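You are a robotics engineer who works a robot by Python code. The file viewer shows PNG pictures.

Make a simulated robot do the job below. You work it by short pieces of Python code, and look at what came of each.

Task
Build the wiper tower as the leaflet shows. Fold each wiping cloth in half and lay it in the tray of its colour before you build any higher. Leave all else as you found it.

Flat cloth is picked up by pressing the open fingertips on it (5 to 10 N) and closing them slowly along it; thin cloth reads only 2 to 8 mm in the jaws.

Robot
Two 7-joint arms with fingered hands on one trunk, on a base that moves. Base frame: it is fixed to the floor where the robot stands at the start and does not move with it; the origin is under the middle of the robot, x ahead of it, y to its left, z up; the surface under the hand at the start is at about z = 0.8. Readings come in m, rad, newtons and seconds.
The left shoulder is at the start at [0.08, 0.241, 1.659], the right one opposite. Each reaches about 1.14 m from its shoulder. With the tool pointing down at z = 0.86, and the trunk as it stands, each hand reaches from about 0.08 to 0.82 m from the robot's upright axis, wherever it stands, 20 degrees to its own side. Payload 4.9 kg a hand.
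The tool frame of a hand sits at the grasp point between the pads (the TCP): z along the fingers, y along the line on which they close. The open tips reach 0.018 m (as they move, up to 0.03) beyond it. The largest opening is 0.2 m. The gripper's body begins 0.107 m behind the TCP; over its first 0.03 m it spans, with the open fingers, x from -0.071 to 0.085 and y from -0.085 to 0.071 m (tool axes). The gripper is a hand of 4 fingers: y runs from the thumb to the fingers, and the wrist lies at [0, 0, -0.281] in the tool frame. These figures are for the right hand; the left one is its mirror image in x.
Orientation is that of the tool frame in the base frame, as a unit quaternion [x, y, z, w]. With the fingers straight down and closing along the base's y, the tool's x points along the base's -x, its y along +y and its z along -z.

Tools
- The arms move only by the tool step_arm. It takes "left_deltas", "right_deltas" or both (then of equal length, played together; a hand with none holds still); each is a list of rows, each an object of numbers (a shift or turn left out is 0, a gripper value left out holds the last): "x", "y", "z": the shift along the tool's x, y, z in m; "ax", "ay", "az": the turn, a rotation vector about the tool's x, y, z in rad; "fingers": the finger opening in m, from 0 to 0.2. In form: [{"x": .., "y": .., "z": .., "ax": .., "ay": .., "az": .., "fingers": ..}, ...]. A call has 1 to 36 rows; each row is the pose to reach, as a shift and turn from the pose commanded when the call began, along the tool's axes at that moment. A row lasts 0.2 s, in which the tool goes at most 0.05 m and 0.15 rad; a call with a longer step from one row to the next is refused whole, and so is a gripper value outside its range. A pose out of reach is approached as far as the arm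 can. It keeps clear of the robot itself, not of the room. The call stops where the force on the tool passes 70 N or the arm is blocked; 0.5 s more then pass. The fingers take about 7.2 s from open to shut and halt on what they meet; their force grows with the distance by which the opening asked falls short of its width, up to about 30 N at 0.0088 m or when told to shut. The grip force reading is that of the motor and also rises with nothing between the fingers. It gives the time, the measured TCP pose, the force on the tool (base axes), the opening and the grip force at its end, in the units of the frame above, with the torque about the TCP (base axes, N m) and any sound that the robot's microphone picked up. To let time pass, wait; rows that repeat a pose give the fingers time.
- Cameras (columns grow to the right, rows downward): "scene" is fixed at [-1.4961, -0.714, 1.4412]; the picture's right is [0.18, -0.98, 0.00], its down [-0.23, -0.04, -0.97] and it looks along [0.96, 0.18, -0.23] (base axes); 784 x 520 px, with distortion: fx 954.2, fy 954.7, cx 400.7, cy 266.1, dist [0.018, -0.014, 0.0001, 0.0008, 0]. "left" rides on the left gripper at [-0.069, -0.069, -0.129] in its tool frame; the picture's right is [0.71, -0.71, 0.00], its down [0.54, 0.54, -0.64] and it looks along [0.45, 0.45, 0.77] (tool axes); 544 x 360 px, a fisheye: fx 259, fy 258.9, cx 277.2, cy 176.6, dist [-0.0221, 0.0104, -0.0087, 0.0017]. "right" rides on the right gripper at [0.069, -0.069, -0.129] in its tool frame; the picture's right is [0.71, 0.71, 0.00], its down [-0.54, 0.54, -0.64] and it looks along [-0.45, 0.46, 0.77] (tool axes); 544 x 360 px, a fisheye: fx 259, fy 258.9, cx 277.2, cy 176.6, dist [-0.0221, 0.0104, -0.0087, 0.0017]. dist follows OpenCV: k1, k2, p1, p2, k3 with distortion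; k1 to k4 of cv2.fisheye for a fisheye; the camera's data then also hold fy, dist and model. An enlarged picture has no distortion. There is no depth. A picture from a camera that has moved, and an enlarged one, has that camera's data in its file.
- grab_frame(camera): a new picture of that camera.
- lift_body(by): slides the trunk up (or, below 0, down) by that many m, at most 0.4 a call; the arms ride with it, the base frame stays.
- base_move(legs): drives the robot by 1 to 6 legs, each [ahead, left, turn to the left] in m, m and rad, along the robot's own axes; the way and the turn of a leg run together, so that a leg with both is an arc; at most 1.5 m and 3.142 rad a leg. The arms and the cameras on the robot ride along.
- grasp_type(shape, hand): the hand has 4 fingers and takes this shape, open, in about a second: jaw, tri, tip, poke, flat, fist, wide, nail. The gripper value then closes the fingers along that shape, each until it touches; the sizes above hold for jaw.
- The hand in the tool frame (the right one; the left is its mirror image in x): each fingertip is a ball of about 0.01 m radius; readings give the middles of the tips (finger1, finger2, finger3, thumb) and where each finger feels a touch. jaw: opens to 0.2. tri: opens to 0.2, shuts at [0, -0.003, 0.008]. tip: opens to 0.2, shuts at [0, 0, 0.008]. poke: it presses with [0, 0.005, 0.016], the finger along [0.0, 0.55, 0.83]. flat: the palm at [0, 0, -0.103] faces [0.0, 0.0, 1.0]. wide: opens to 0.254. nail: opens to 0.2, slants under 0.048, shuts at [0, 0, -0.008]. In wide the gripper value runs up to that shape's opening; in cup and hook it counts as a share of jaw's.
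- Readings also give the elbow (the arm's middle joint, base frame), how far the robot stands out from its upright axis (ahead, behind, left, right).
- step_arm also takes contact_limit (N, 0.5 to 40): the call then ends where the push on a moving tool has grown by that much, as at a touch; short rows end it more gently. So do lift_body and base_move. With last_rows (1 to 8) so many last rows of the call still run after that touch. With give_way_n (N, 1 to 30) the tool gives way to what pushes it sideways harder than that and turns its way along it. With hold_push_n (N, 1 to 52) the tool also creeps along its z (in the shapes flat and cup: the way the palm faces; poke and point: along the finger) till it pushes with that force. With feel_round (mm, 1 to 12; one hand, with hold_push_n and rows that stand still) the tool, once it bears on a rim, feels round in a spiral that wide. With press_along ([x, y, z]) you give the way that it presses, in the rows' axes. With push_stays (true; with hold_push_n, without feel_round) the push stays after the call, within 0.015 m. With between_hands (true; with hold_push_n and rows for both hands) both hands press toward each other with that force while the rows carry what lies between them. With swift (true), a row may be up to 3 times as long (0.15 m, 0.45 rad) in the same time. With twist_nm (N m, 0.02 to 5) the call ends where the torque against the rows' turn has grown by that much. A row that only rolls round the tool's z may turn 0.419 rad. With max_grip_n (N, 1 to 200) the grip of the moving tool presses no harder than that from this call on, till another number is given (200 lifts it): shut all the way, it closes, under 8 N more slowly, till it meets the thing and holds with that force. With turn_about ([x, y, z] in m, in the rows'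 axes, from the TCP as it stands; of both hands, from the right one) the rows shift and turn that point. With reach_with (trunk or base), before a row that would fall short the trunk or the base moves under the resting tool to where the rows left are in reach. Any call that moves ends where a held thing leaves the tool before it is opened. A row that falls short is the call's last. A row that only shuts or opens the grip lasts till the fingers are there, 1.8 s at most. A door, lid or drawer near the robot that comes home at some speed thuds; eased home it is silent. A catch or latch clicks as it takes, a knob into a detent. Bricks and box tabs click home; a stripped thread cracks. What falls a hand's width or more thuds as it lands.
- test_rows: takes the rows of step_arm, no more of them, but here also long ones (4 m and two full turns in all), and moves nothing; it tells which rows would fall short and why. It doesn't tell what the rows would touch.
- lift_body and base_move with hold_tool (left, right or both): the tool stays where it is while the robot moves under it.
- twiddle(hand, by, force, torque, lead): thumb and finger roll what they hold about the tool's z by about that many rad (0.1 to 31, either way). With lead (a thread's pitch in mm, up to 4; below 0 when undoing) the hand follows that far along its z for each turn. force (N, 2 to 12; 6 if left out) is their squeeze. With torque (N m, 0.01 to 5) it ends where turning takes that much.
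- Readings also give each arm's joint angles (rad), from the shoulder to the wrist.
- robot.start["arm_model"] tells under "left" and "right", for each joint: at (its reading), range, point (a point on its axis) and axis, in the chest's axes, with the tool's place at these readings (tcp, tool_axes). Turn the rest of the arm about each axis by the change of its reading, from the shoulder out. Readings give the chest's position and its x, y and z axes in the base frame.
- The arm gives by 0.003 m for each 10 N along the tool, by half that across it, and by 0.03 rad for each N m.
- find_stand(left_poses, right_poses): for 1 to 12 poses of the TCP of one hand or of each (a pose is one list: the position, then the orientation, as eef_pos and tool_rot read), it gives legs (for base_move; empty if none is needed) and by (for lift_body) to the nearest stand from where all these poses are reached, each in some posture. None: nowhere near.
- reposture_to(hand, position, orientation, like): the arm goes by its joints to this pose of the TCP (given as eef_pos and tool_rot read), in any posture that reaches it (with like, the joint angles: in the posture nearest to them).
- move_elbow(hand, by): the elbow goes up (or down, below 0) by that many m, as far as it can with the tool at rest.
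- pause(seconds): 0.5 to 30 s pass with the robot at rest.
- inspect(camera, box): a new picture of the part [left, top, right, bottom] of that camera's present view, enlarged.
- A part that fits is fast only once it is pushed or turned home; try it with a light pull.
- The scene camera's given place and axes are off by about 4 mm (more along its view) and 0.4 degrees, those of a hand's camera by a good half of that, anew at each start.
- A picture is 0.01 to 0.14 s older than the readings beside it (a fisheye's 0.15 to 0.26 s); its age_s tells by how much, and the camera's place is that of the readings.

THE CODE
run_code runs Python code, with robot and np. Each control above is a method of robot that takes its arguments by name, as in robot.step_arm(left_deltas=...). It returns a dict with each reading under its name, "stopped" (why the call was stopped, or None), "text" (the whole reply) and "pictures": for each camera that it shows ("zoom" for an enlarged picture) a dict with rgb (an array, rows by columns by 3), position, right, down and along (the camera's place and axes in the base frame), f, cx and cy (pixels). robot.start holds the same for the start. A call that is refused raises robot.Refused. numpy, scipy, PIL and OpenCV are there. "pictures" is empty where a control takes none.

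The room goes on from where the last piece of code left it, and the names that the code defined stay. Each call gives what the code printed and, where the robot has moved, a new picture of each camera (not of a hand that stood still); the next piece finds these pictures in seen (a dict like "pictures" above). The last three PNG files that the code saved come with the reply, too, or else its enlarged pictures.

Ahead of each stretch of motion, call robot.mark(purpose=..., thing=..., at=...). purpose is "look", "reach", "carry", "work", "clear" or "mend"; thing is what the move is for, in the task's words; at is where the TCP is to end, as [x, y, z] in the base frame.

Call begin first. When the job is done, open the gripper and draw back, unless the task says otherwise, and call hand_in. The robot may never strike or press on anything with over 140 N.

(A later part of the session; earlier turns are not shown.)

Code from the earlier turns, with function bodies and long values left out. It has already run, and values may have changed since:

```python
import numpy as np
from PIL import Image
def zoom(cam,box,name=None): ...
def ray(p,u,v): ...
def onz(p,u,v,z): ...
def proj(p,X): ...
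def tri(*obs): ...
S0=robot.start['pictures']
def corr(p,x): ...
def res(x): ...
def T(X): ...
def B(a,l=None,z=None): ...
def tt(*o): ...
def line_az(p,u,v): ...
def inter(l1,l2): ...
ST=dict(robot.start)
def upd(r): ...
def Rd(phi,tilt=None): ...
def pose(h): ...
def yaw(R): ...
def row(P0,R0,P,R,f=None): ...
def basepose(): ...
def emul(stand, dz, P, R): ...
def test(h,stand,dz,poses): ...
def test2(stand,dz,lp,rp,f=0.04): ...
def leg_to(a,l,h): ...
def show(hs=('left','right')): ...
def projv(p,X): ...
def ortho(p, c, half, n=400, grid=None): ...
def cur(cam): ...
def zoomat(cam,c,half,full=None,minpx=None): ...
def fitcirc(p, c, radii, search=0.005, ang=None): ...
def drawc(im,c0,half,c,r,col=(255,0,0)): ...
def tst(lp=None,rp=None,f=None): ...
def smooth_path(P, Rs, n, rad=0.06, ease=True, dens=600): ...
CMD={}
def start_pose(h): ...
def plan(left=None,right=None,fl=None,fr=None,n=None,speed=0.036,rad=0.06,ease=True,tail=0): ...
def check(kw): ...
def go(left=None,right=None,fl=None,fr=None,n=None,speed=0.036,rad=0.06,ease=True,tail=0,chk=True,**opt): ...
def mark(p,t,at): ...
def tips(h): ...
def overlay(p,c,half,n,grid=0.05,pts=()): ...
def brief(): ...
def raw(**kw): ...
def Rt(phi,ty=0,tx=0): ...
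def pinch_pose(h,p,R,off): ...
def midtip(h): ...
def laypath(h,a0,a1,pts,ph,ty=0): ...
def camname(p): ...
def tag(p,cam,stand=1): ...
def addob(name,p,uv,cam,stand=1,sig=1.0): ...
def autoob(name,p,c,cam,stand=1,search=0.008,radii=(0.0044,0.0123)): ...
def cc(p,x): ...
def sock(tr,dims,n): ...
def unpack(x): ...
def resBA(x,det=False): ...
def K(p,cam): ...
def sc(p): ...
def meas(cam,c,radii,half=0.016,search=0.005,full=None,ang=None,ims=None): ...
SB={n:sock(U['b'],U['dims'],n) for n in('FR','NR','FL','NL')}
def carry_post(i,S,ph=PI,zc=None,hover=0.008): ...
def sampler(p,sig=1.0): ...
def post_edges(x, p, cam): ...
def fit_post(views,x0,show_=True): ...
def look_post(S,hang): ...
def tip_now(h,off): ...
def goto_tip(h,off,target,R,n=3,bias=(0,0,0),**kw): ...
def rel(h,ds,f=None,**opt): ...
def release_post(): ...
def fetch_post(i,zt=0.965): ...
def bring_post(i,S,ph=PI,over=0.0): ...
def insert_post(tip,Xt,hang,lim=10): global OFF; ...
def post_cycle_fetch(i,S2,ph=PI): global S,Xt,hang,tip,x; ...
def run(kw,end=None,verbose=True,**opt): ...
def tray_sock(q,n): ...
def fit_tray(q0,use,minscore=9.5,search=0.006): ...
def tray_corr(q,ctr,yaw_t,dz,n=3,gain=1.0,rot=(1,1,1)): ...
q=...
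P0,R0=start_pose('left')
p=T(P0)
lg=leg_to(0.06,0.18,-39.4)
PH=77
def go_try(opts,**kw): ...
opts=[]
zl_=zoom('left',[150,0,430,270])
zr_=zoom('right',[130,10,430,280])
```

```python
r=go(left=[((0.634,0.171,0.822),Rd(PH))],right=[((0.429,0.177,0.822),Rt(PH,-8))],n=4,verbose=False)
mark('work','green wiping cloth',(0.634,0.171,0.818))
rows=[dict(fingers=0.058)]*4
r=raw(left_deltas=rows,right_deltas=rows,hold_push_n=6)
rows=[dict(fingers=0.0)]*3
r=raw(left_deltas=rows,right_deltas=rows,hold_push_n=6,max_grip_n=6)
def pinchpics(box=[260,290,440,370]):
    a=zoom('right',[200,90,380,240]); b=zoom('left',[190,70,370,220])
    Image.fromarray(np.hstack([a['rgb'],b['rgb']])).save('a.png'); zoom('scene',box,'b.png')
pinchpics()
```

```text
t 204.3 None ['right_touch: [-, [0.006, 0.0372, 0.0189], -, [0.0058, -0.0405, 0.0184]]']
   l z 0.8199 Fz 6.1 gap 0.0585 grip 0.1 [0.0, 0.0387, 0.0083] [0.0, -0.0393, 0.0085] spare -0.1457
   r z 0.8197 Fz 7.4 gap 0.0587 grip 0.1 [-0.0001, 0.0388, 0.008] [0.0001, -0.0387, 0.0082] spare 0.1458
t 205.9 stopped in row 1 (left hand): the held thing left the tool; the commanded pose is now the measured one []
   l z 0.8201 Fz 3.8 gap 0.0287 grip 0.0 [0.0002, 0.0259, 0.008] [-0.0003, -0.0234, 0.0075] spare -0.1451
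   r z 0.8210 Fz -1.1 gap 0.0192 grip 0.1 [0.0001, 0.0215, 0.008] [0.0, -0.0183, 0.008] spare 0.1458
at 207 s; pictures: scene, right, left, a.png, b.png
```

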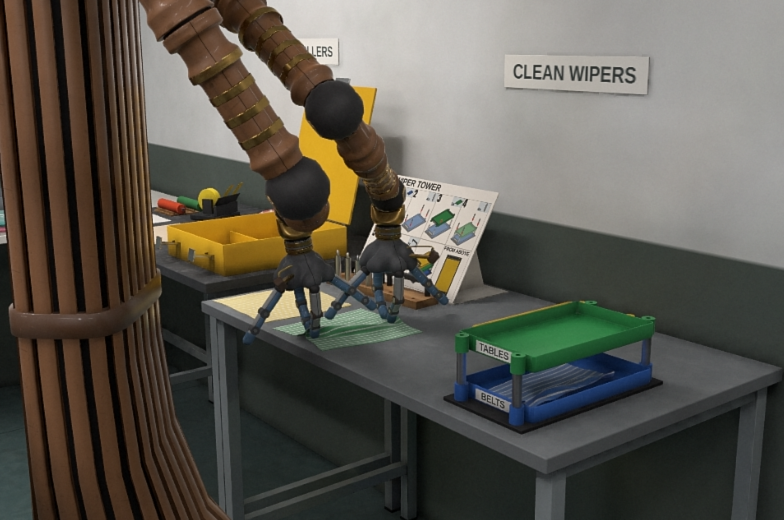

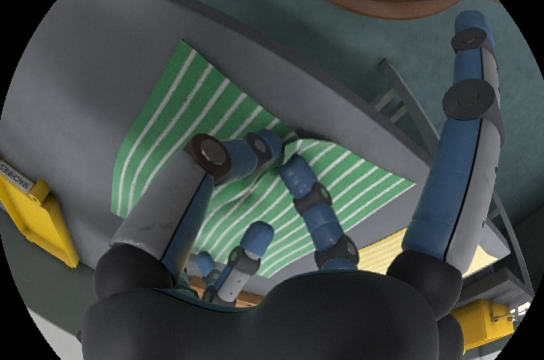

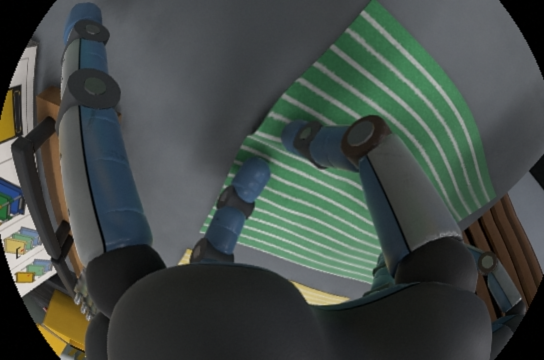

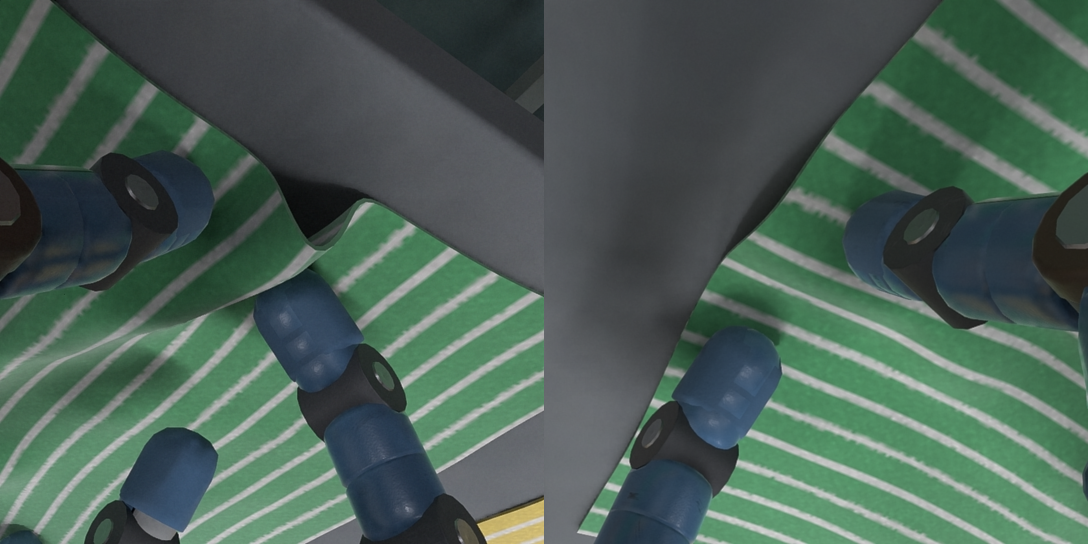

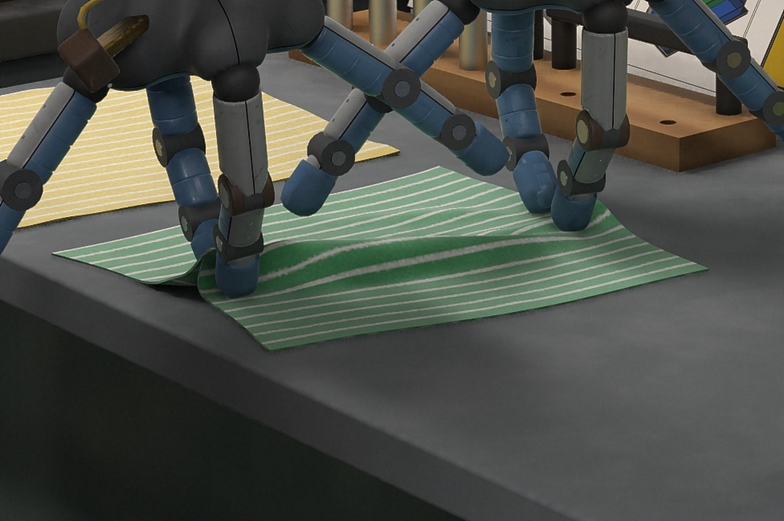

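```python
r=raw(right_deltas=[dict(fingers=0.0)]*3,max_grip_n=9)
r=raw(left_deltas=[dict(fingers=0.029)]*3,hold_push_n=8)
r=raw(left_deltas=[dict(fingers=0.0)]*2,hold_push_n=8,max_grip_n=5)
pinchpics()
```

```text
t 208.3 None ['right_touch: [-, [0.0062, 0.0136, 0.0217], -, -]']
   l z 0.8217 Fz 7.3 gap 0.0 grip 6.1 [0.0003, 0.0147, 0.0099] [0.0, -0.004, 0.01] spare -0.1371
   r z 0.8226 Fz 4.1 gap 0.0 grip 9.3 [0.0, 0.0147, 0.0109] [0.0005, -0.0049, 0.0115] spare 0.1155
t 210.0 None ['right_touch: [-, [0.0063, 0.0129, 0.0221], -, -]']
   l z 0.8182 Fz 3.2 gap 0.03 grip 0.0 [-0.0003, 0.0203, 0.0059] [-0.0006, -0.0223, 0.0054] spare -0.1427
   r z 0.8226 Fz 3.8 gap 0.0 grip 9.0 [0.0, 0.0147, 0.0109] [0.0005, -0.0049, 0.0115] spare 0.1155
t 212.4 None ['right_touch: [-, [0.006, 0.0134, 0.0218], -, -]']
   l z 0.8192 Fz 1.6 gap 0.0057 grip 5.0 [-0.0001, 0.0017, 0.0076] [-0.0003, -0.0169, 0.0067] spare -0.1308
   r z 0.8226 Fz 3.8 gap 0.0 grip 9.5 [0.0, 0.0147, 0.0109] [0.0005, -0.0049, 0.0115] spare 0.1155
at 212 s; pictures: scene, left, a.png, b.png
```

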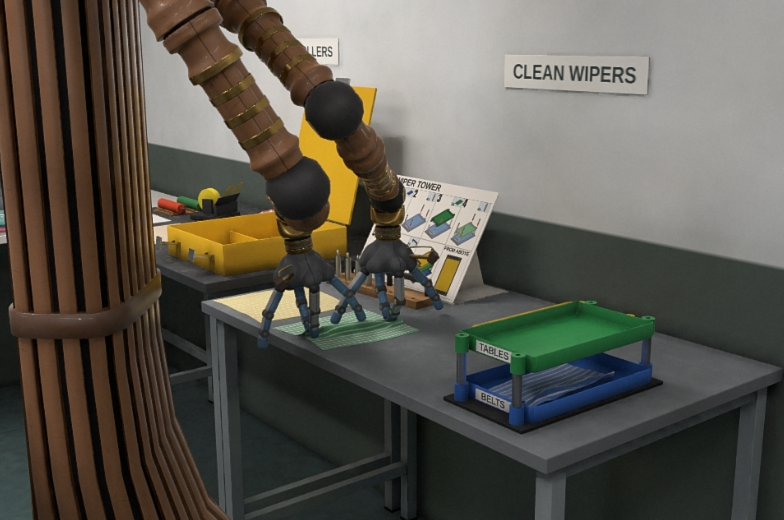

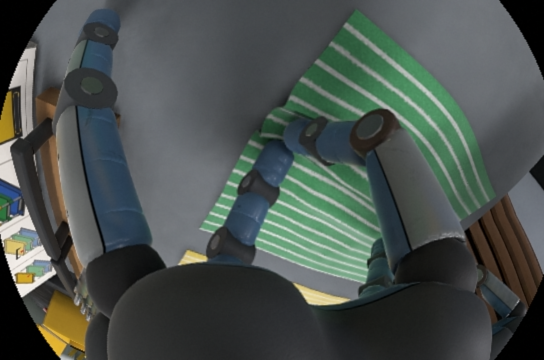

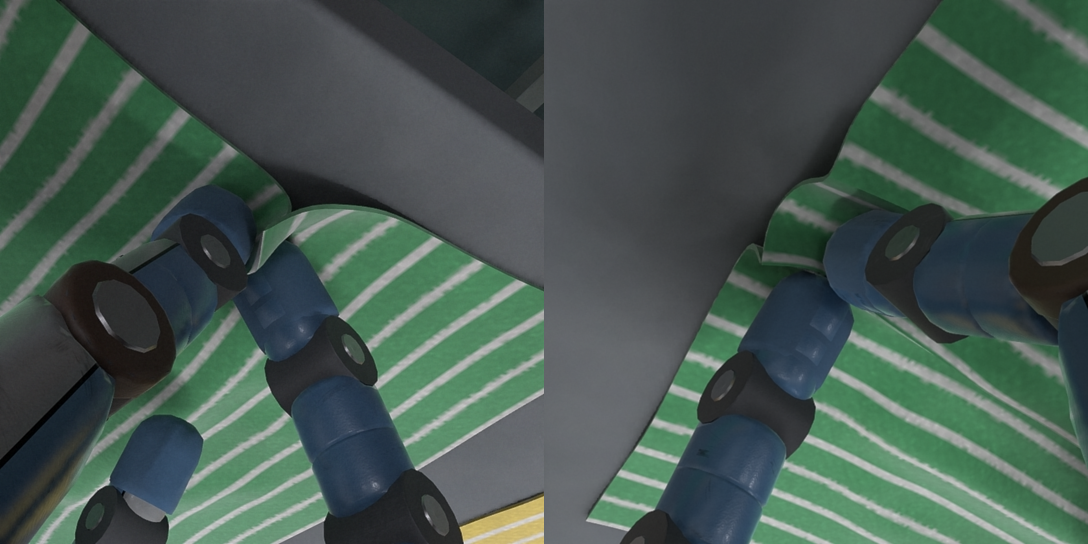

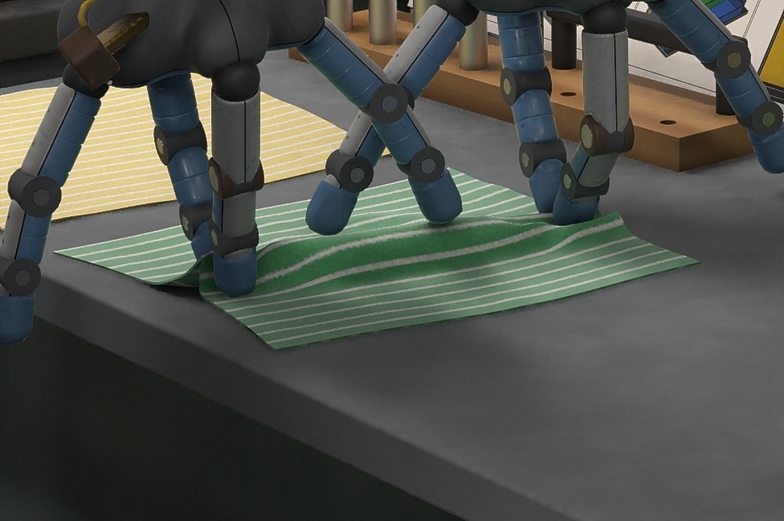

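```python
mark('mend','green wiping cloth',(0.634,0.171,0.82))
Pl,Rl=pose('left');Pr,Rr=pose('right')
r=go(left=[(T(Pl)+[0,0,0.028],Rd(PH))],right=[(T(Pr)+[0.002,0,0.035],Rt(PH,-8))],fl=lambda i,n:0.008 if i<2 else 0.045,n=6)
brief()
zl_=zoom('left',[170,20,400,250])
Image.fromarray(np.hstack([zl_['rgb'][:540],overlay(K(zl_,'left'),(0.6,0.17,0.808),0.12,540,0.025,tips('left'))])).save('a.png')
zoom('scene',[260,290,440,370],'b.png')
```

```text
t 214.7 stopped: None base [  0.062   0.181 -39.605]
left [0.635  0.1695 0.847 ] yaw 77.3 z [-0.0019 -0.0005 -1.    ] F [-0.6 -0.4 -0.2] Tq [-0.09 -0.21  0.05] gap 0.0465 grip 0.1
right [0.4319 0.1776 0.8549] yaw 77.1 z [ 0.1398 -0.0328 -0.9896] F [ 0.1  1.  -2.1] Tq [-0.18  0.01 -0.09] gap 0.0 grip 4.6
   l z 0.8470 Fz -0.2 gap 0.0465 grip 0.1 [-0.0001, 0.0324, 0.0079] [-0.0002, -0.0335, 0.0082] spare -0.146
   r z 0.8549 Fz -2.1 gap 0.0 grip 4.6 [0.0, 0.0147, 0.0109] [0.0005, -0.0049, 0.0115] spare 0.1261
at 215 s; pictures: scene, right, left, a.png, b.png
```

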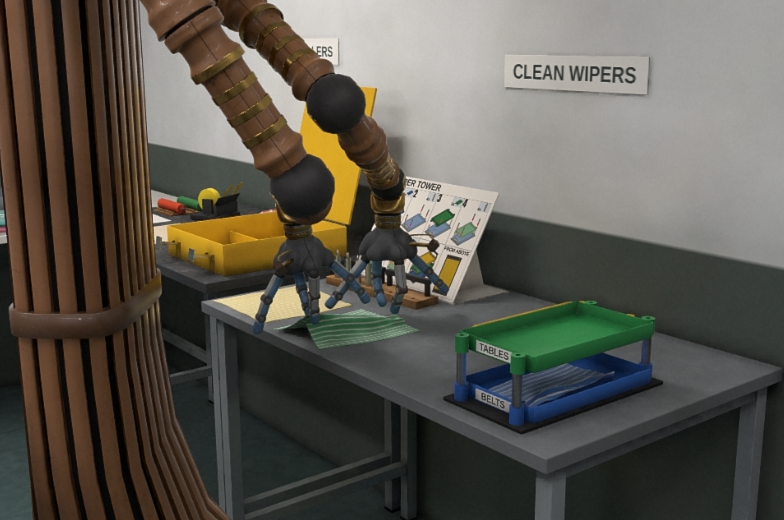

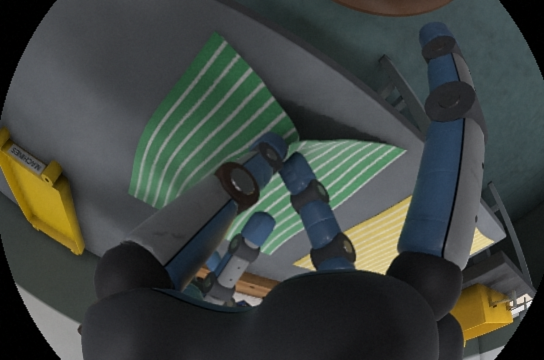

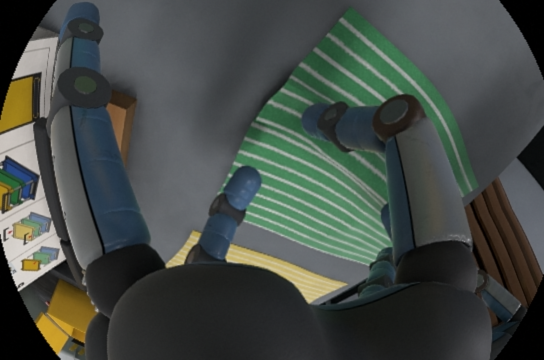

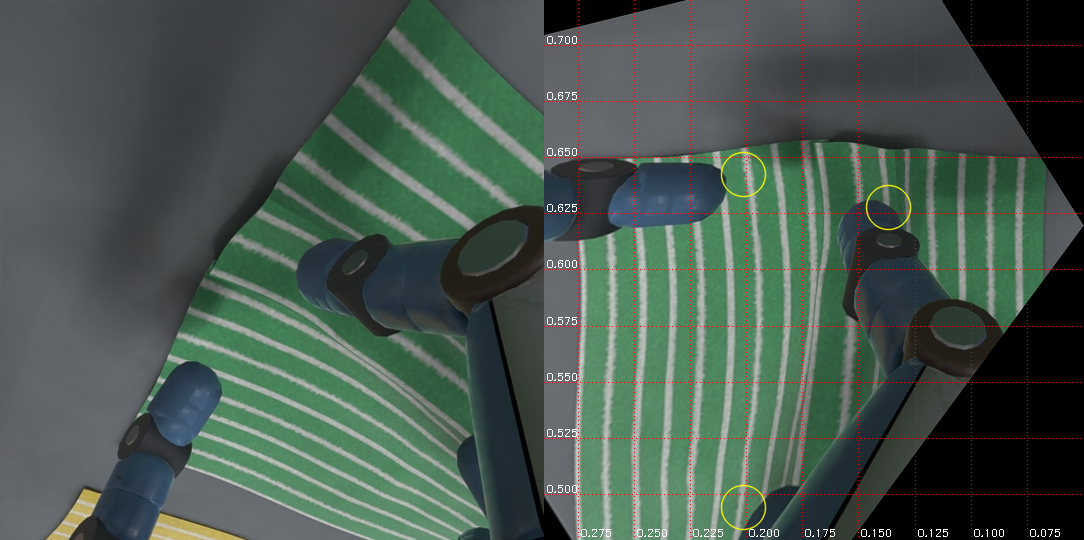

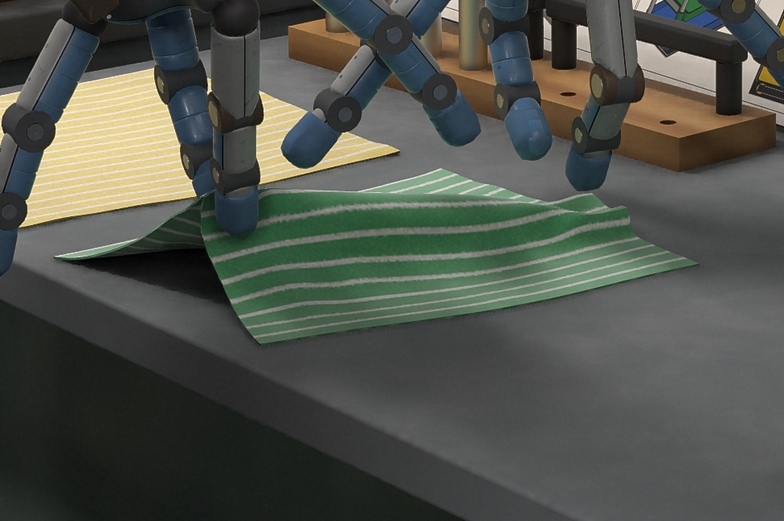

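```python
r=go(left=[((0.631,0.175,0.822),Rd(PH))],n=4,verbose=False)
mark('work','green wiping cloth',(0.631,0.175,0.818))
r=raw(left_deltas=[dict(fingers=0.045)]*4,hold_push_n=7)
r=raw(left_deltas=[dict(fingers=0.0)]*2,hold_push_n=7,max_grip_n=7)
pinchpics()
```

```text
t 217.2 None []
   l z 0.8178 Fz 2.4 gap 0.0454 grip 3.4 [0.0013, 0.0273, 0.0061] [-0.0003, -0.0283, 0.005] spare -0.1372
   r z 0.8548 Fz -2.1 gap 0.0 grip 3.6 [0.0, 0.0147, 0.0109] [0.0005, -0.0049, 0.0115] spare 0.1261
t 219.0 None ['left_touch: [-, -, -, [-0.0007, -0.0232, 0.0173]]']
   l z 0.8167 Fz 6.3 gap 0.0353 grip 6.7 [0.0002, 0.0182, 0.0026] [-0.0002, -0.0219, 0.0057] spare -0.1164
   r z 0.8549 Fz -2.1 gap 0.0 grip 4.4 [0.0, 0.0147, 0.0109] [0.0005, -0.0049, 0.0115] spare 0.1261
at 219 s; pictures: scene, left, a.png, b.png
```

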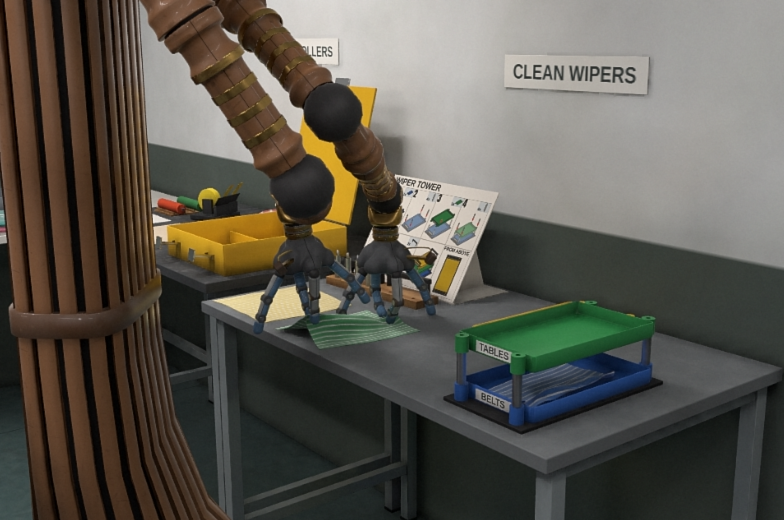

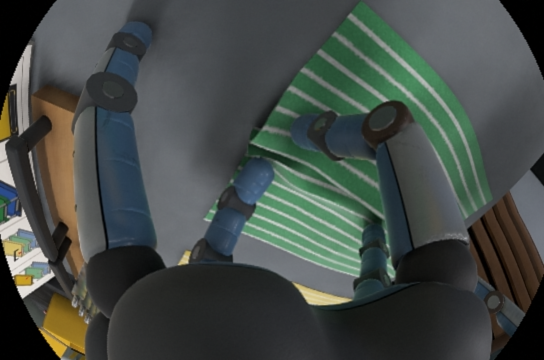

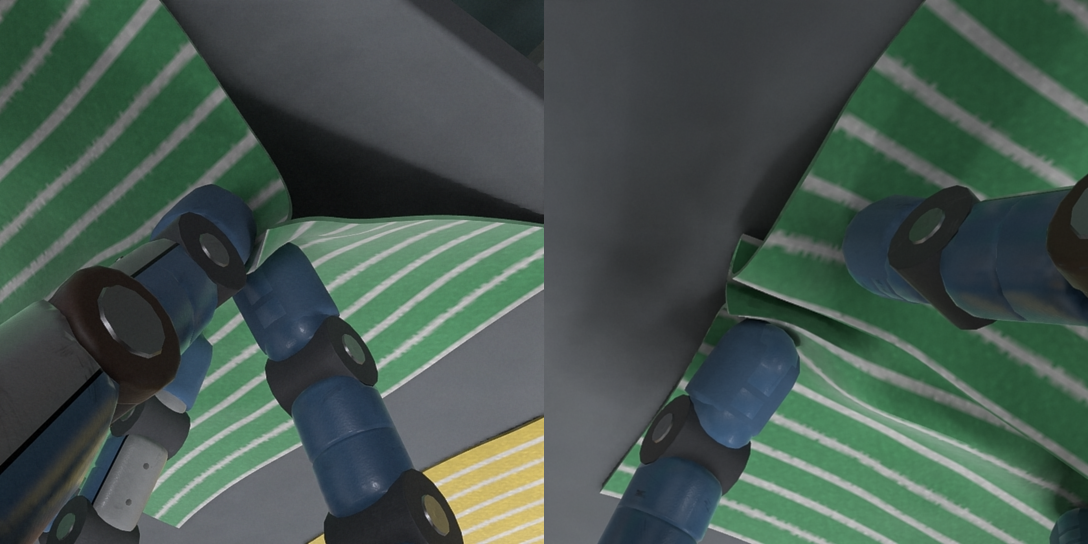

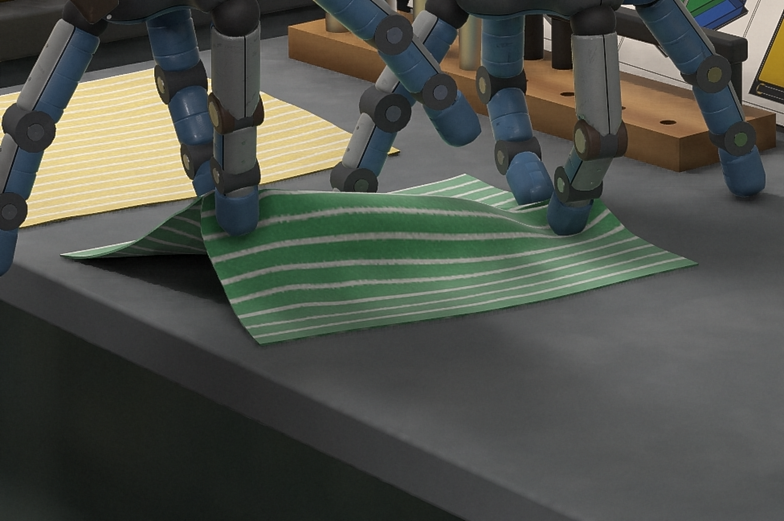

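```python
Pl,Rl=pose('left'); p=T(Pl)
rows=[dict(z=-(0.8212-p[2])*0.5,fingers=0.024),dict(z=-(0.8212-p[2]),fingers=0.024)]
r=raw(left_deltas=rows)
pinchpics()
```

```text
t 219.9 None []
   l z 0.8191 Fz -0.6 gap 0.0298 grip 7.4 [-0.0001, 0.0164, 0.0047] [-0.0002, -0.0177, 0.0047] spare -0.1164
   r z 0.8551 Fz -2.1 gap 0.0 grip 3.7 [0.0, 0.0147, 0.0109] [0.0005, -0.0049, 0.0115] spare 0.1261
at 220 s; pictures: scene, left, a.png, b.png
```

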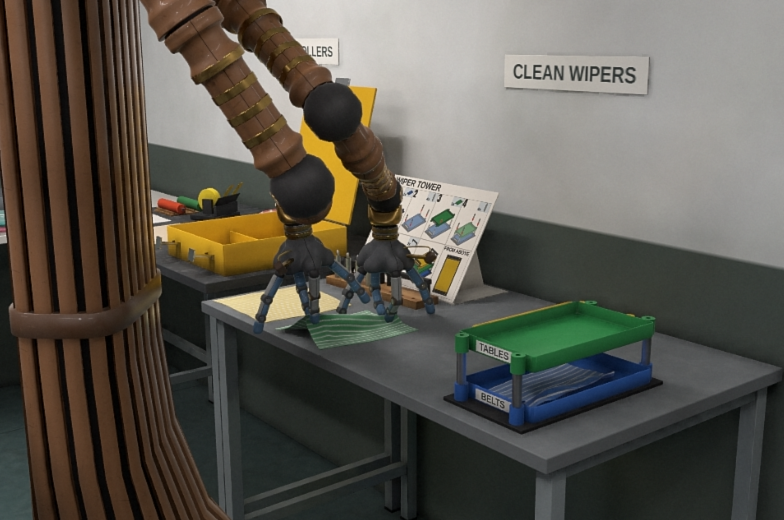

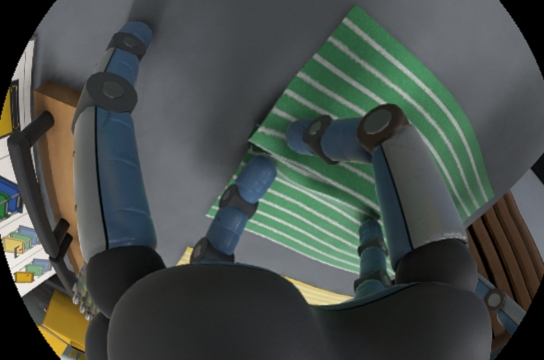

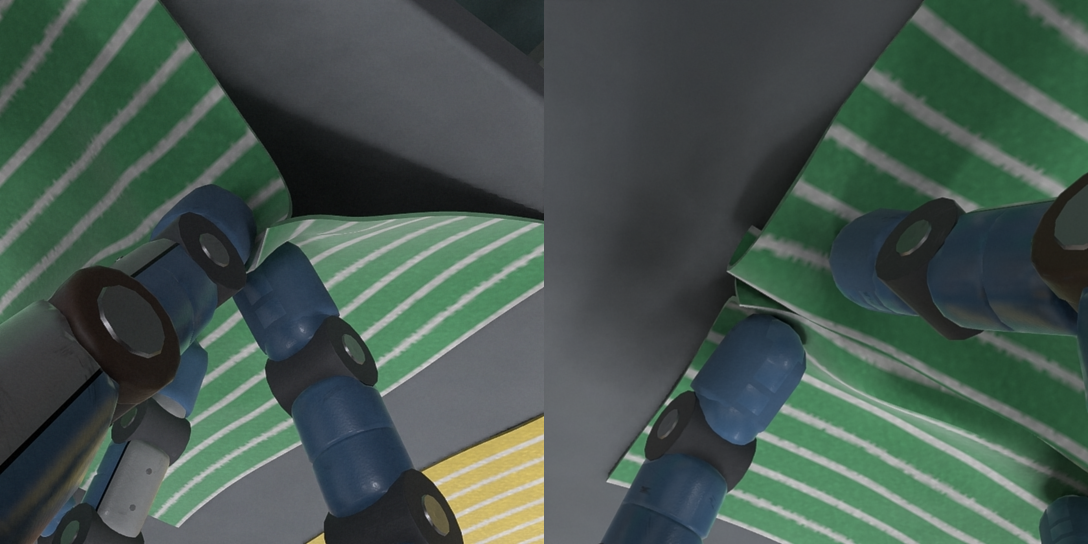

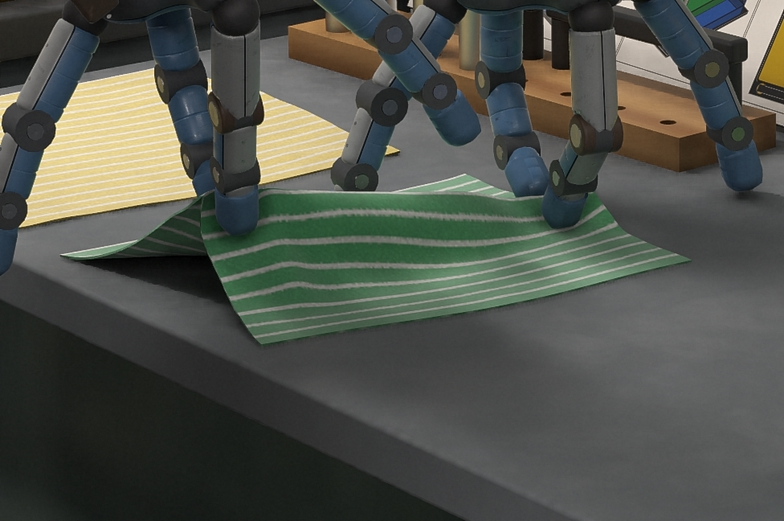

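```python
r=raw(left_deltas=[dict(z=0.001,fingers=0.0)]*4,max_grip_n=9)
pinchpics()
```

```text
t 221.2 None []
   l z 0.8182 Fz 0.8 gap 0.0224 grip 9.0 [-0.0006, 0.0101, 0.0016] [-0.0007, -0.0137, 0.0048] spare -0.1164
   r z 0.8550 Fz -2.1 gap 0.0 grip 4.6 [0.0, 0.0147, 0.0109] [0.0005, -0.0049, 0.0115] spare 0.1261
at 221 s; pictures: scene, left, a.png, b.png
```

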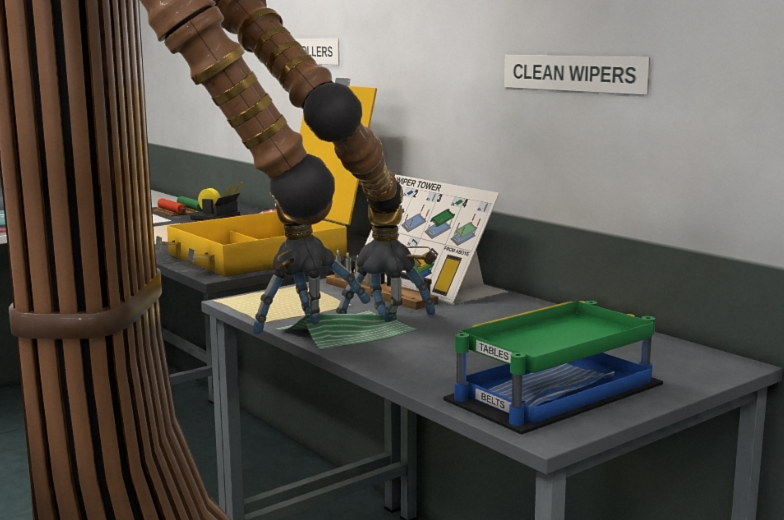

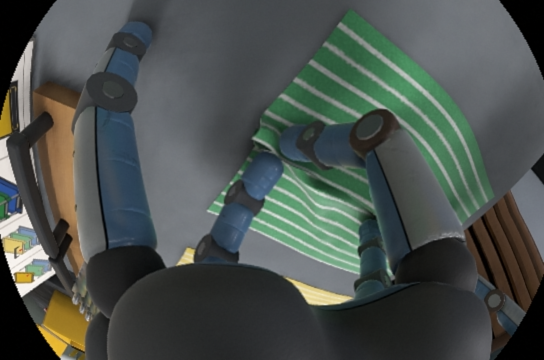

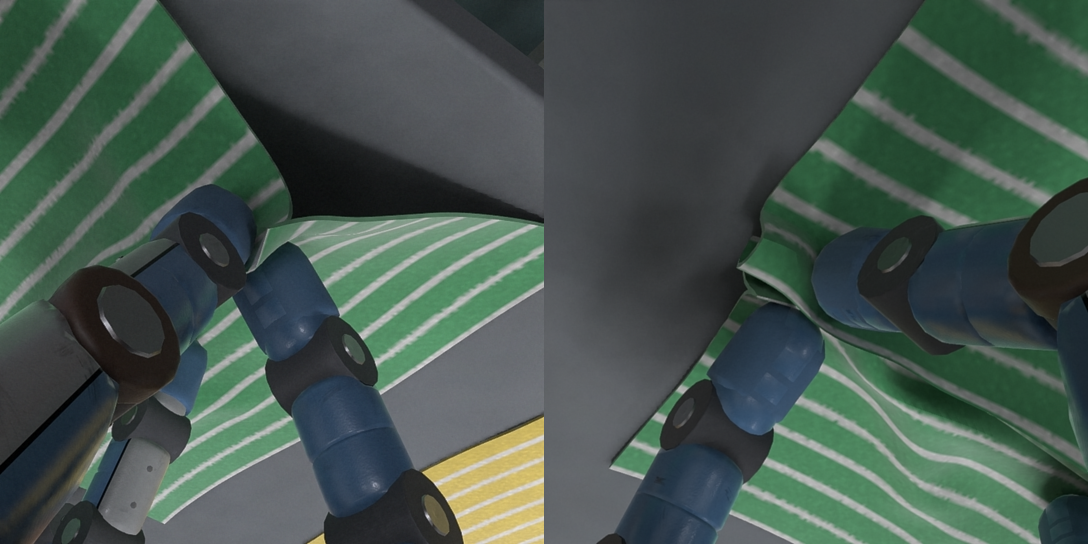

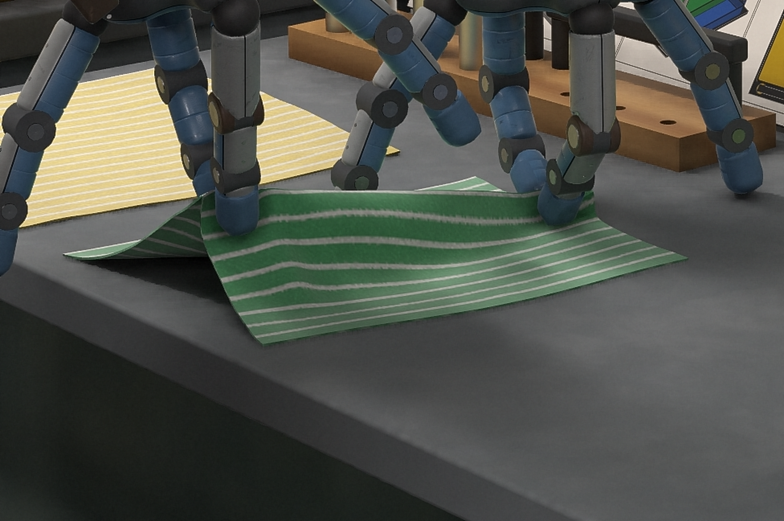

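```python
mark('work','green wiping cloth',(0.632,0.175,0.97))
r=go(left=[((0.632,0.175,0.85),Rd(PH))],n=6)
brief()
if r['stopped'] is None and ST['left_grasp_force']>3:
    r=go(left=[((0.633,0.177,0.965),Rd(PH))],right=[((0.431,0.172,0.972),Rt(PH,-3))],n=11)
    brief()
zoom('scene',[270,230,440,360],'b.png')
```

```text
t 222.7 stopped: None base [  0.062   0.181 -39.605]
left [0.6321 0.1751 0.8498] yaw 77.3 z [-0.0005  0.0019 -1.    ] F [-0.   0.5 -1.2] Tq [-0.17 -0.16  0.1 ] gap 0.0165 grip 8.9
   l z 0.8498 Fz -1.2 gap 0.0165 grip 8.9 [-0.0001, 0.0096, 0.0035] [0.0005, -0.0112, 0.0048] spare -0.1164
   r z 0.8550 Fz -2.1 gap 0.0 grip 4.6 [0.0, 0.0147, 0.0109] [0.0005, -0.0049, 0.0115] spare 0.1261
t 225.3 stopped: None base [  0.062   0.181 -39.605]
left [0.633  0.1768 0.9651] yaw 77.3 z [-0.0005  0.0019 -1.    ] F [-0.5  0.2 -0.6] Tq [-0.2  -0.09  0.03] gap 0.0165 grip 8.6
right [0.43   0.1722 0.9696] yaw 77.1 z [ 0.0557 -0.0087 -0.9984] F [ 0.3 -0.  -1.2] Tq [-0.05 -0.07 -0.12] gap 0.0 grip 3.5
   l z 0.9651 Fz -0.6 gap 0.0165 grip 8.6 [-0.0001, 0.0096, 0.0035] [0.0005, -0.0112, 0.0048] spare -0.1164
   r z 0.9696 Fz -1.2 gap 0.0 grip 3.5 [0.0, 0.0147, 0.0109] [0.0005, -0.0049, 0.0115] spare 0.1261
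at 225 s; pictures: scene, right, left, b.png
```

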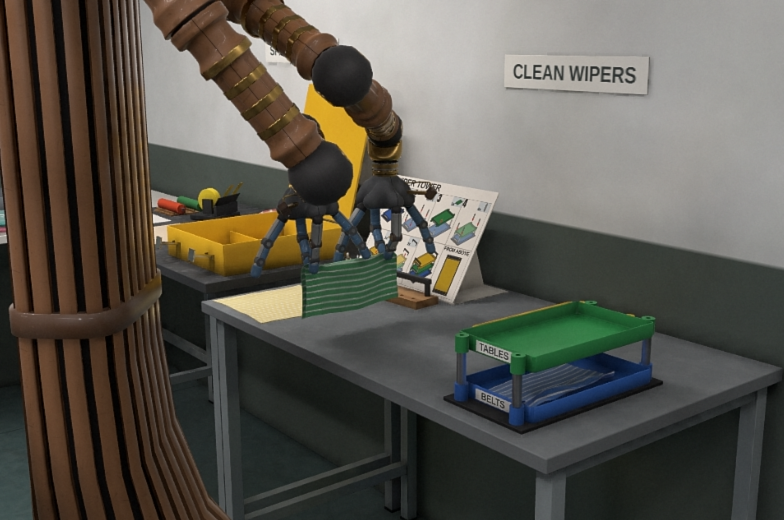

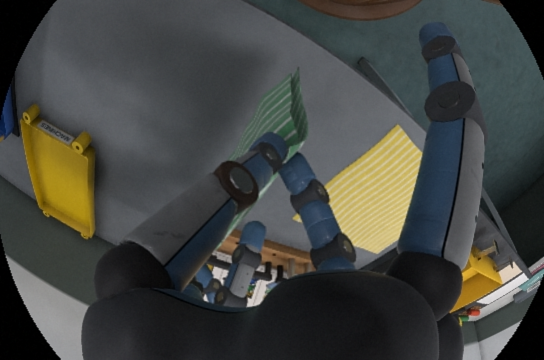

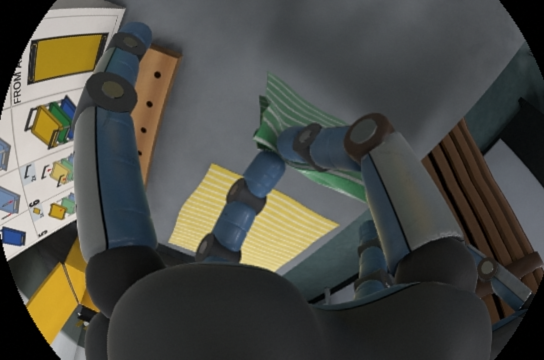

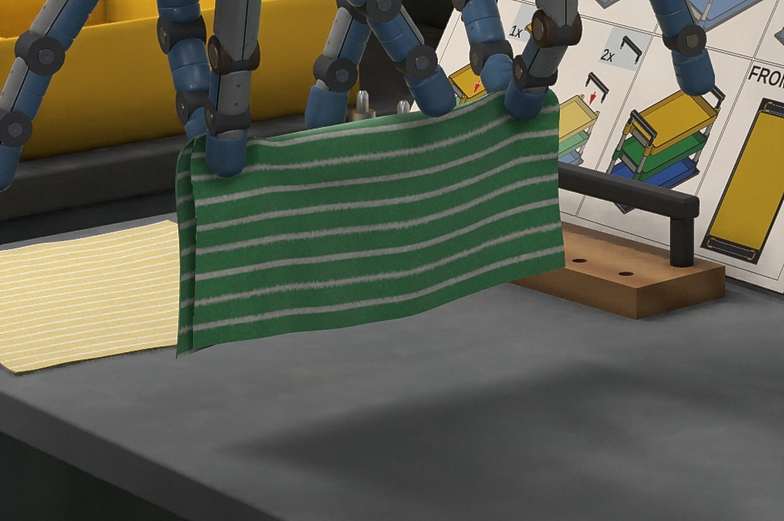

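```python
YL=cur('left'); YR=cur('right'); YS=cur('scene')
zY=zoom('scene',[150,180,400,330],'b.png')
Image.fromarray(np.hstack([ortho(K(YL,'left'),(0.6,0.55,0.80),0.25,500,0.05),ortho(K(S0['left'],'left'),(0.6,0.55,0.80),0.25,500,0.05)])).save('a.png')
mark('carry','green wiping cloth',(0.699,-0.41,0.935))
lg=leg_to(0.061,-0.1,-39.5)
r=upd(robot.base_move(legs=[lg])); CMD.clear(); show()
```

```text
t 228.6 stopped: None base [  0.061  -0.101 -39.491]
left [ 0.631  -0.1043  0.9649] yaw 77.3 z [-0.0029  0.0034 -1.    ] F [-0.5  0.5  0.3] Tq [-0.07 -0.22  0.08] gap 0.0165 grip 8.7
right [ 0.4282 -0.1096  0.9695] yaw 77.2 z [ 0.0563 -0.0106 -0.9984] F [-0.9 -0.  -0.8] Tq [ 0.1  -0.13  0.08] gap 0.0 grip 4.6
at 229 s; pictures: scene, right, left, b.png, a.png
```

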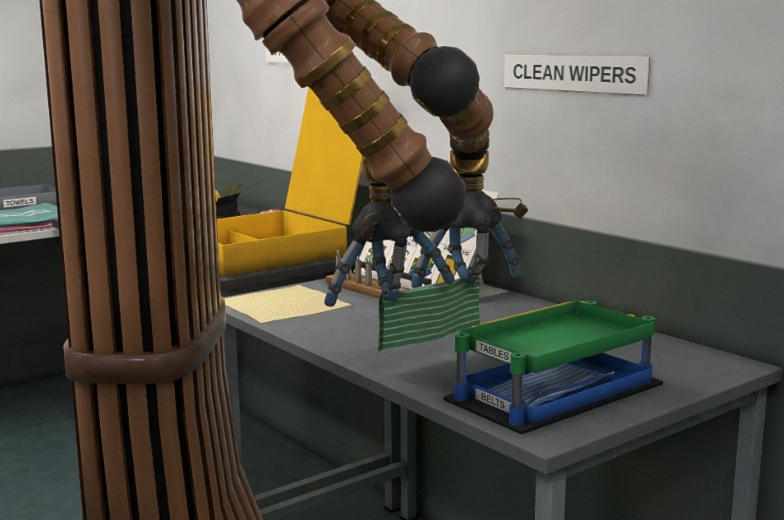

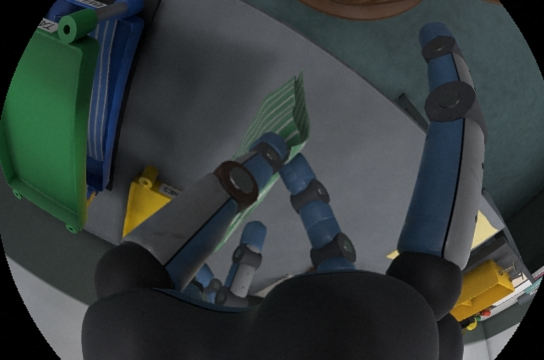

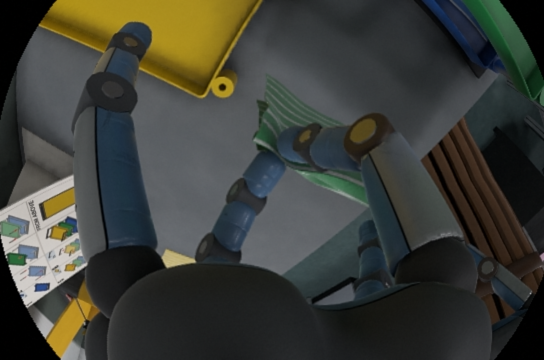

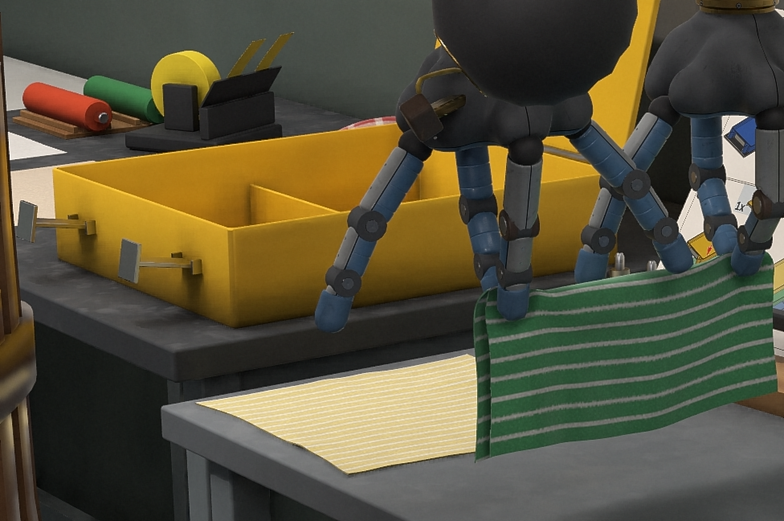

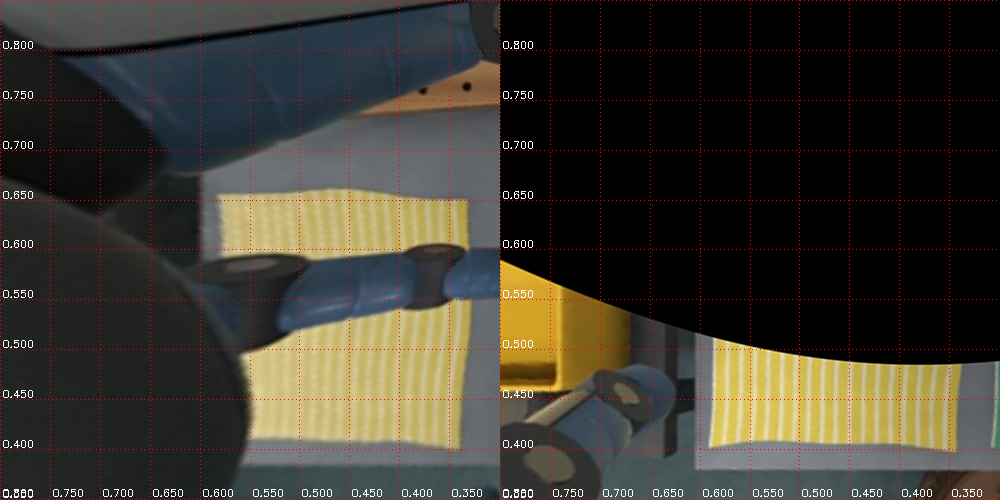

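```python
def lay(dz,thing,da=0.075,lend=-0.420,tyr=-2,phl=PH,phr=PH):
    pa={h:T(pose(h)[0]+pose(h)[1]@midtip(h)) for h in('left','right')}; print(pa)
    pts=[(0.6,-0.17,0.945+dz,0),(1,-0.25,0.95+dz,0),(1,-0.30,0.927+dz,3),(1,-0.35,0.877+dz,10),(1,-0.39,0.846+dz,17),(1,lend,0.833+dz,20)]
    lp=laypath('left',pa['left'][0],pa['left'][0]+da+0.001,pts,phl); rp=laypath('right',pa['right'][0],pa['right'][0]+da,pts,phr,tyr)
    mark('carry',thing,lp[-1][0])
    return go(left=lp,right=rp,n=31,rad=0.03)
r=lay(0.09,'green wiping cloth')
brief()
zl_=zoom('left',[140,20,420,290]); zr_=zoom('right',[170,30,440,290])
Image.fromarray(np.hstack([overlay(K(zl_,'left'),(0.66,-0.385,0.902),0.12,540,0.025,tips('left')),overlay(K(zr_,'right'),(0.53,-0.385,0.902),0.12,540,0.025,tips('right'))])).save('a.png')
zoom('scene',[440,260,670,400],'b.png')
```

```text
{'left': array([ 0.6306, -0.1051,  0.9607]), 'right': array([ 0.4296, -0.1049,  0.9583])}
t 236.2 stopped: None base [  0.061  -0.101 -39.491]
left [ 0.708  -0.4201  0.9278] yaw 76.4 z [ 0.0027  0.3438 -0.939 ] F [-2.1 -0.2  0.4] Tq [-0.19 -0.34  0.1 ] gap 0.0165 grip 9.1
right [ 0.504  -0.4275  0.9321] yaw 76.3 z [ 0.0376  0.3321 -0.9425] F [ 0.1 -0.6 -1.1] Tq [ 0.36 -0.03 -0.01] gap 0.0 grip 3.8
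   l z 0.9278 Fz 0.4 gap 0.0165 grip 9.1 [-0.0001, 0.0096, 0.0035] [0.0004, -0.0114, 0.0045] spare -0.1164
   r z 0.9321 Fz -1.1 gap 0.0 grip 3.8 [0.0, 0.0147, 0.0109] [0.0005, -0.0049, 0.0115] spare 0.1261
at 236 s; pictures: scene, right, left, a.png, b.png
```

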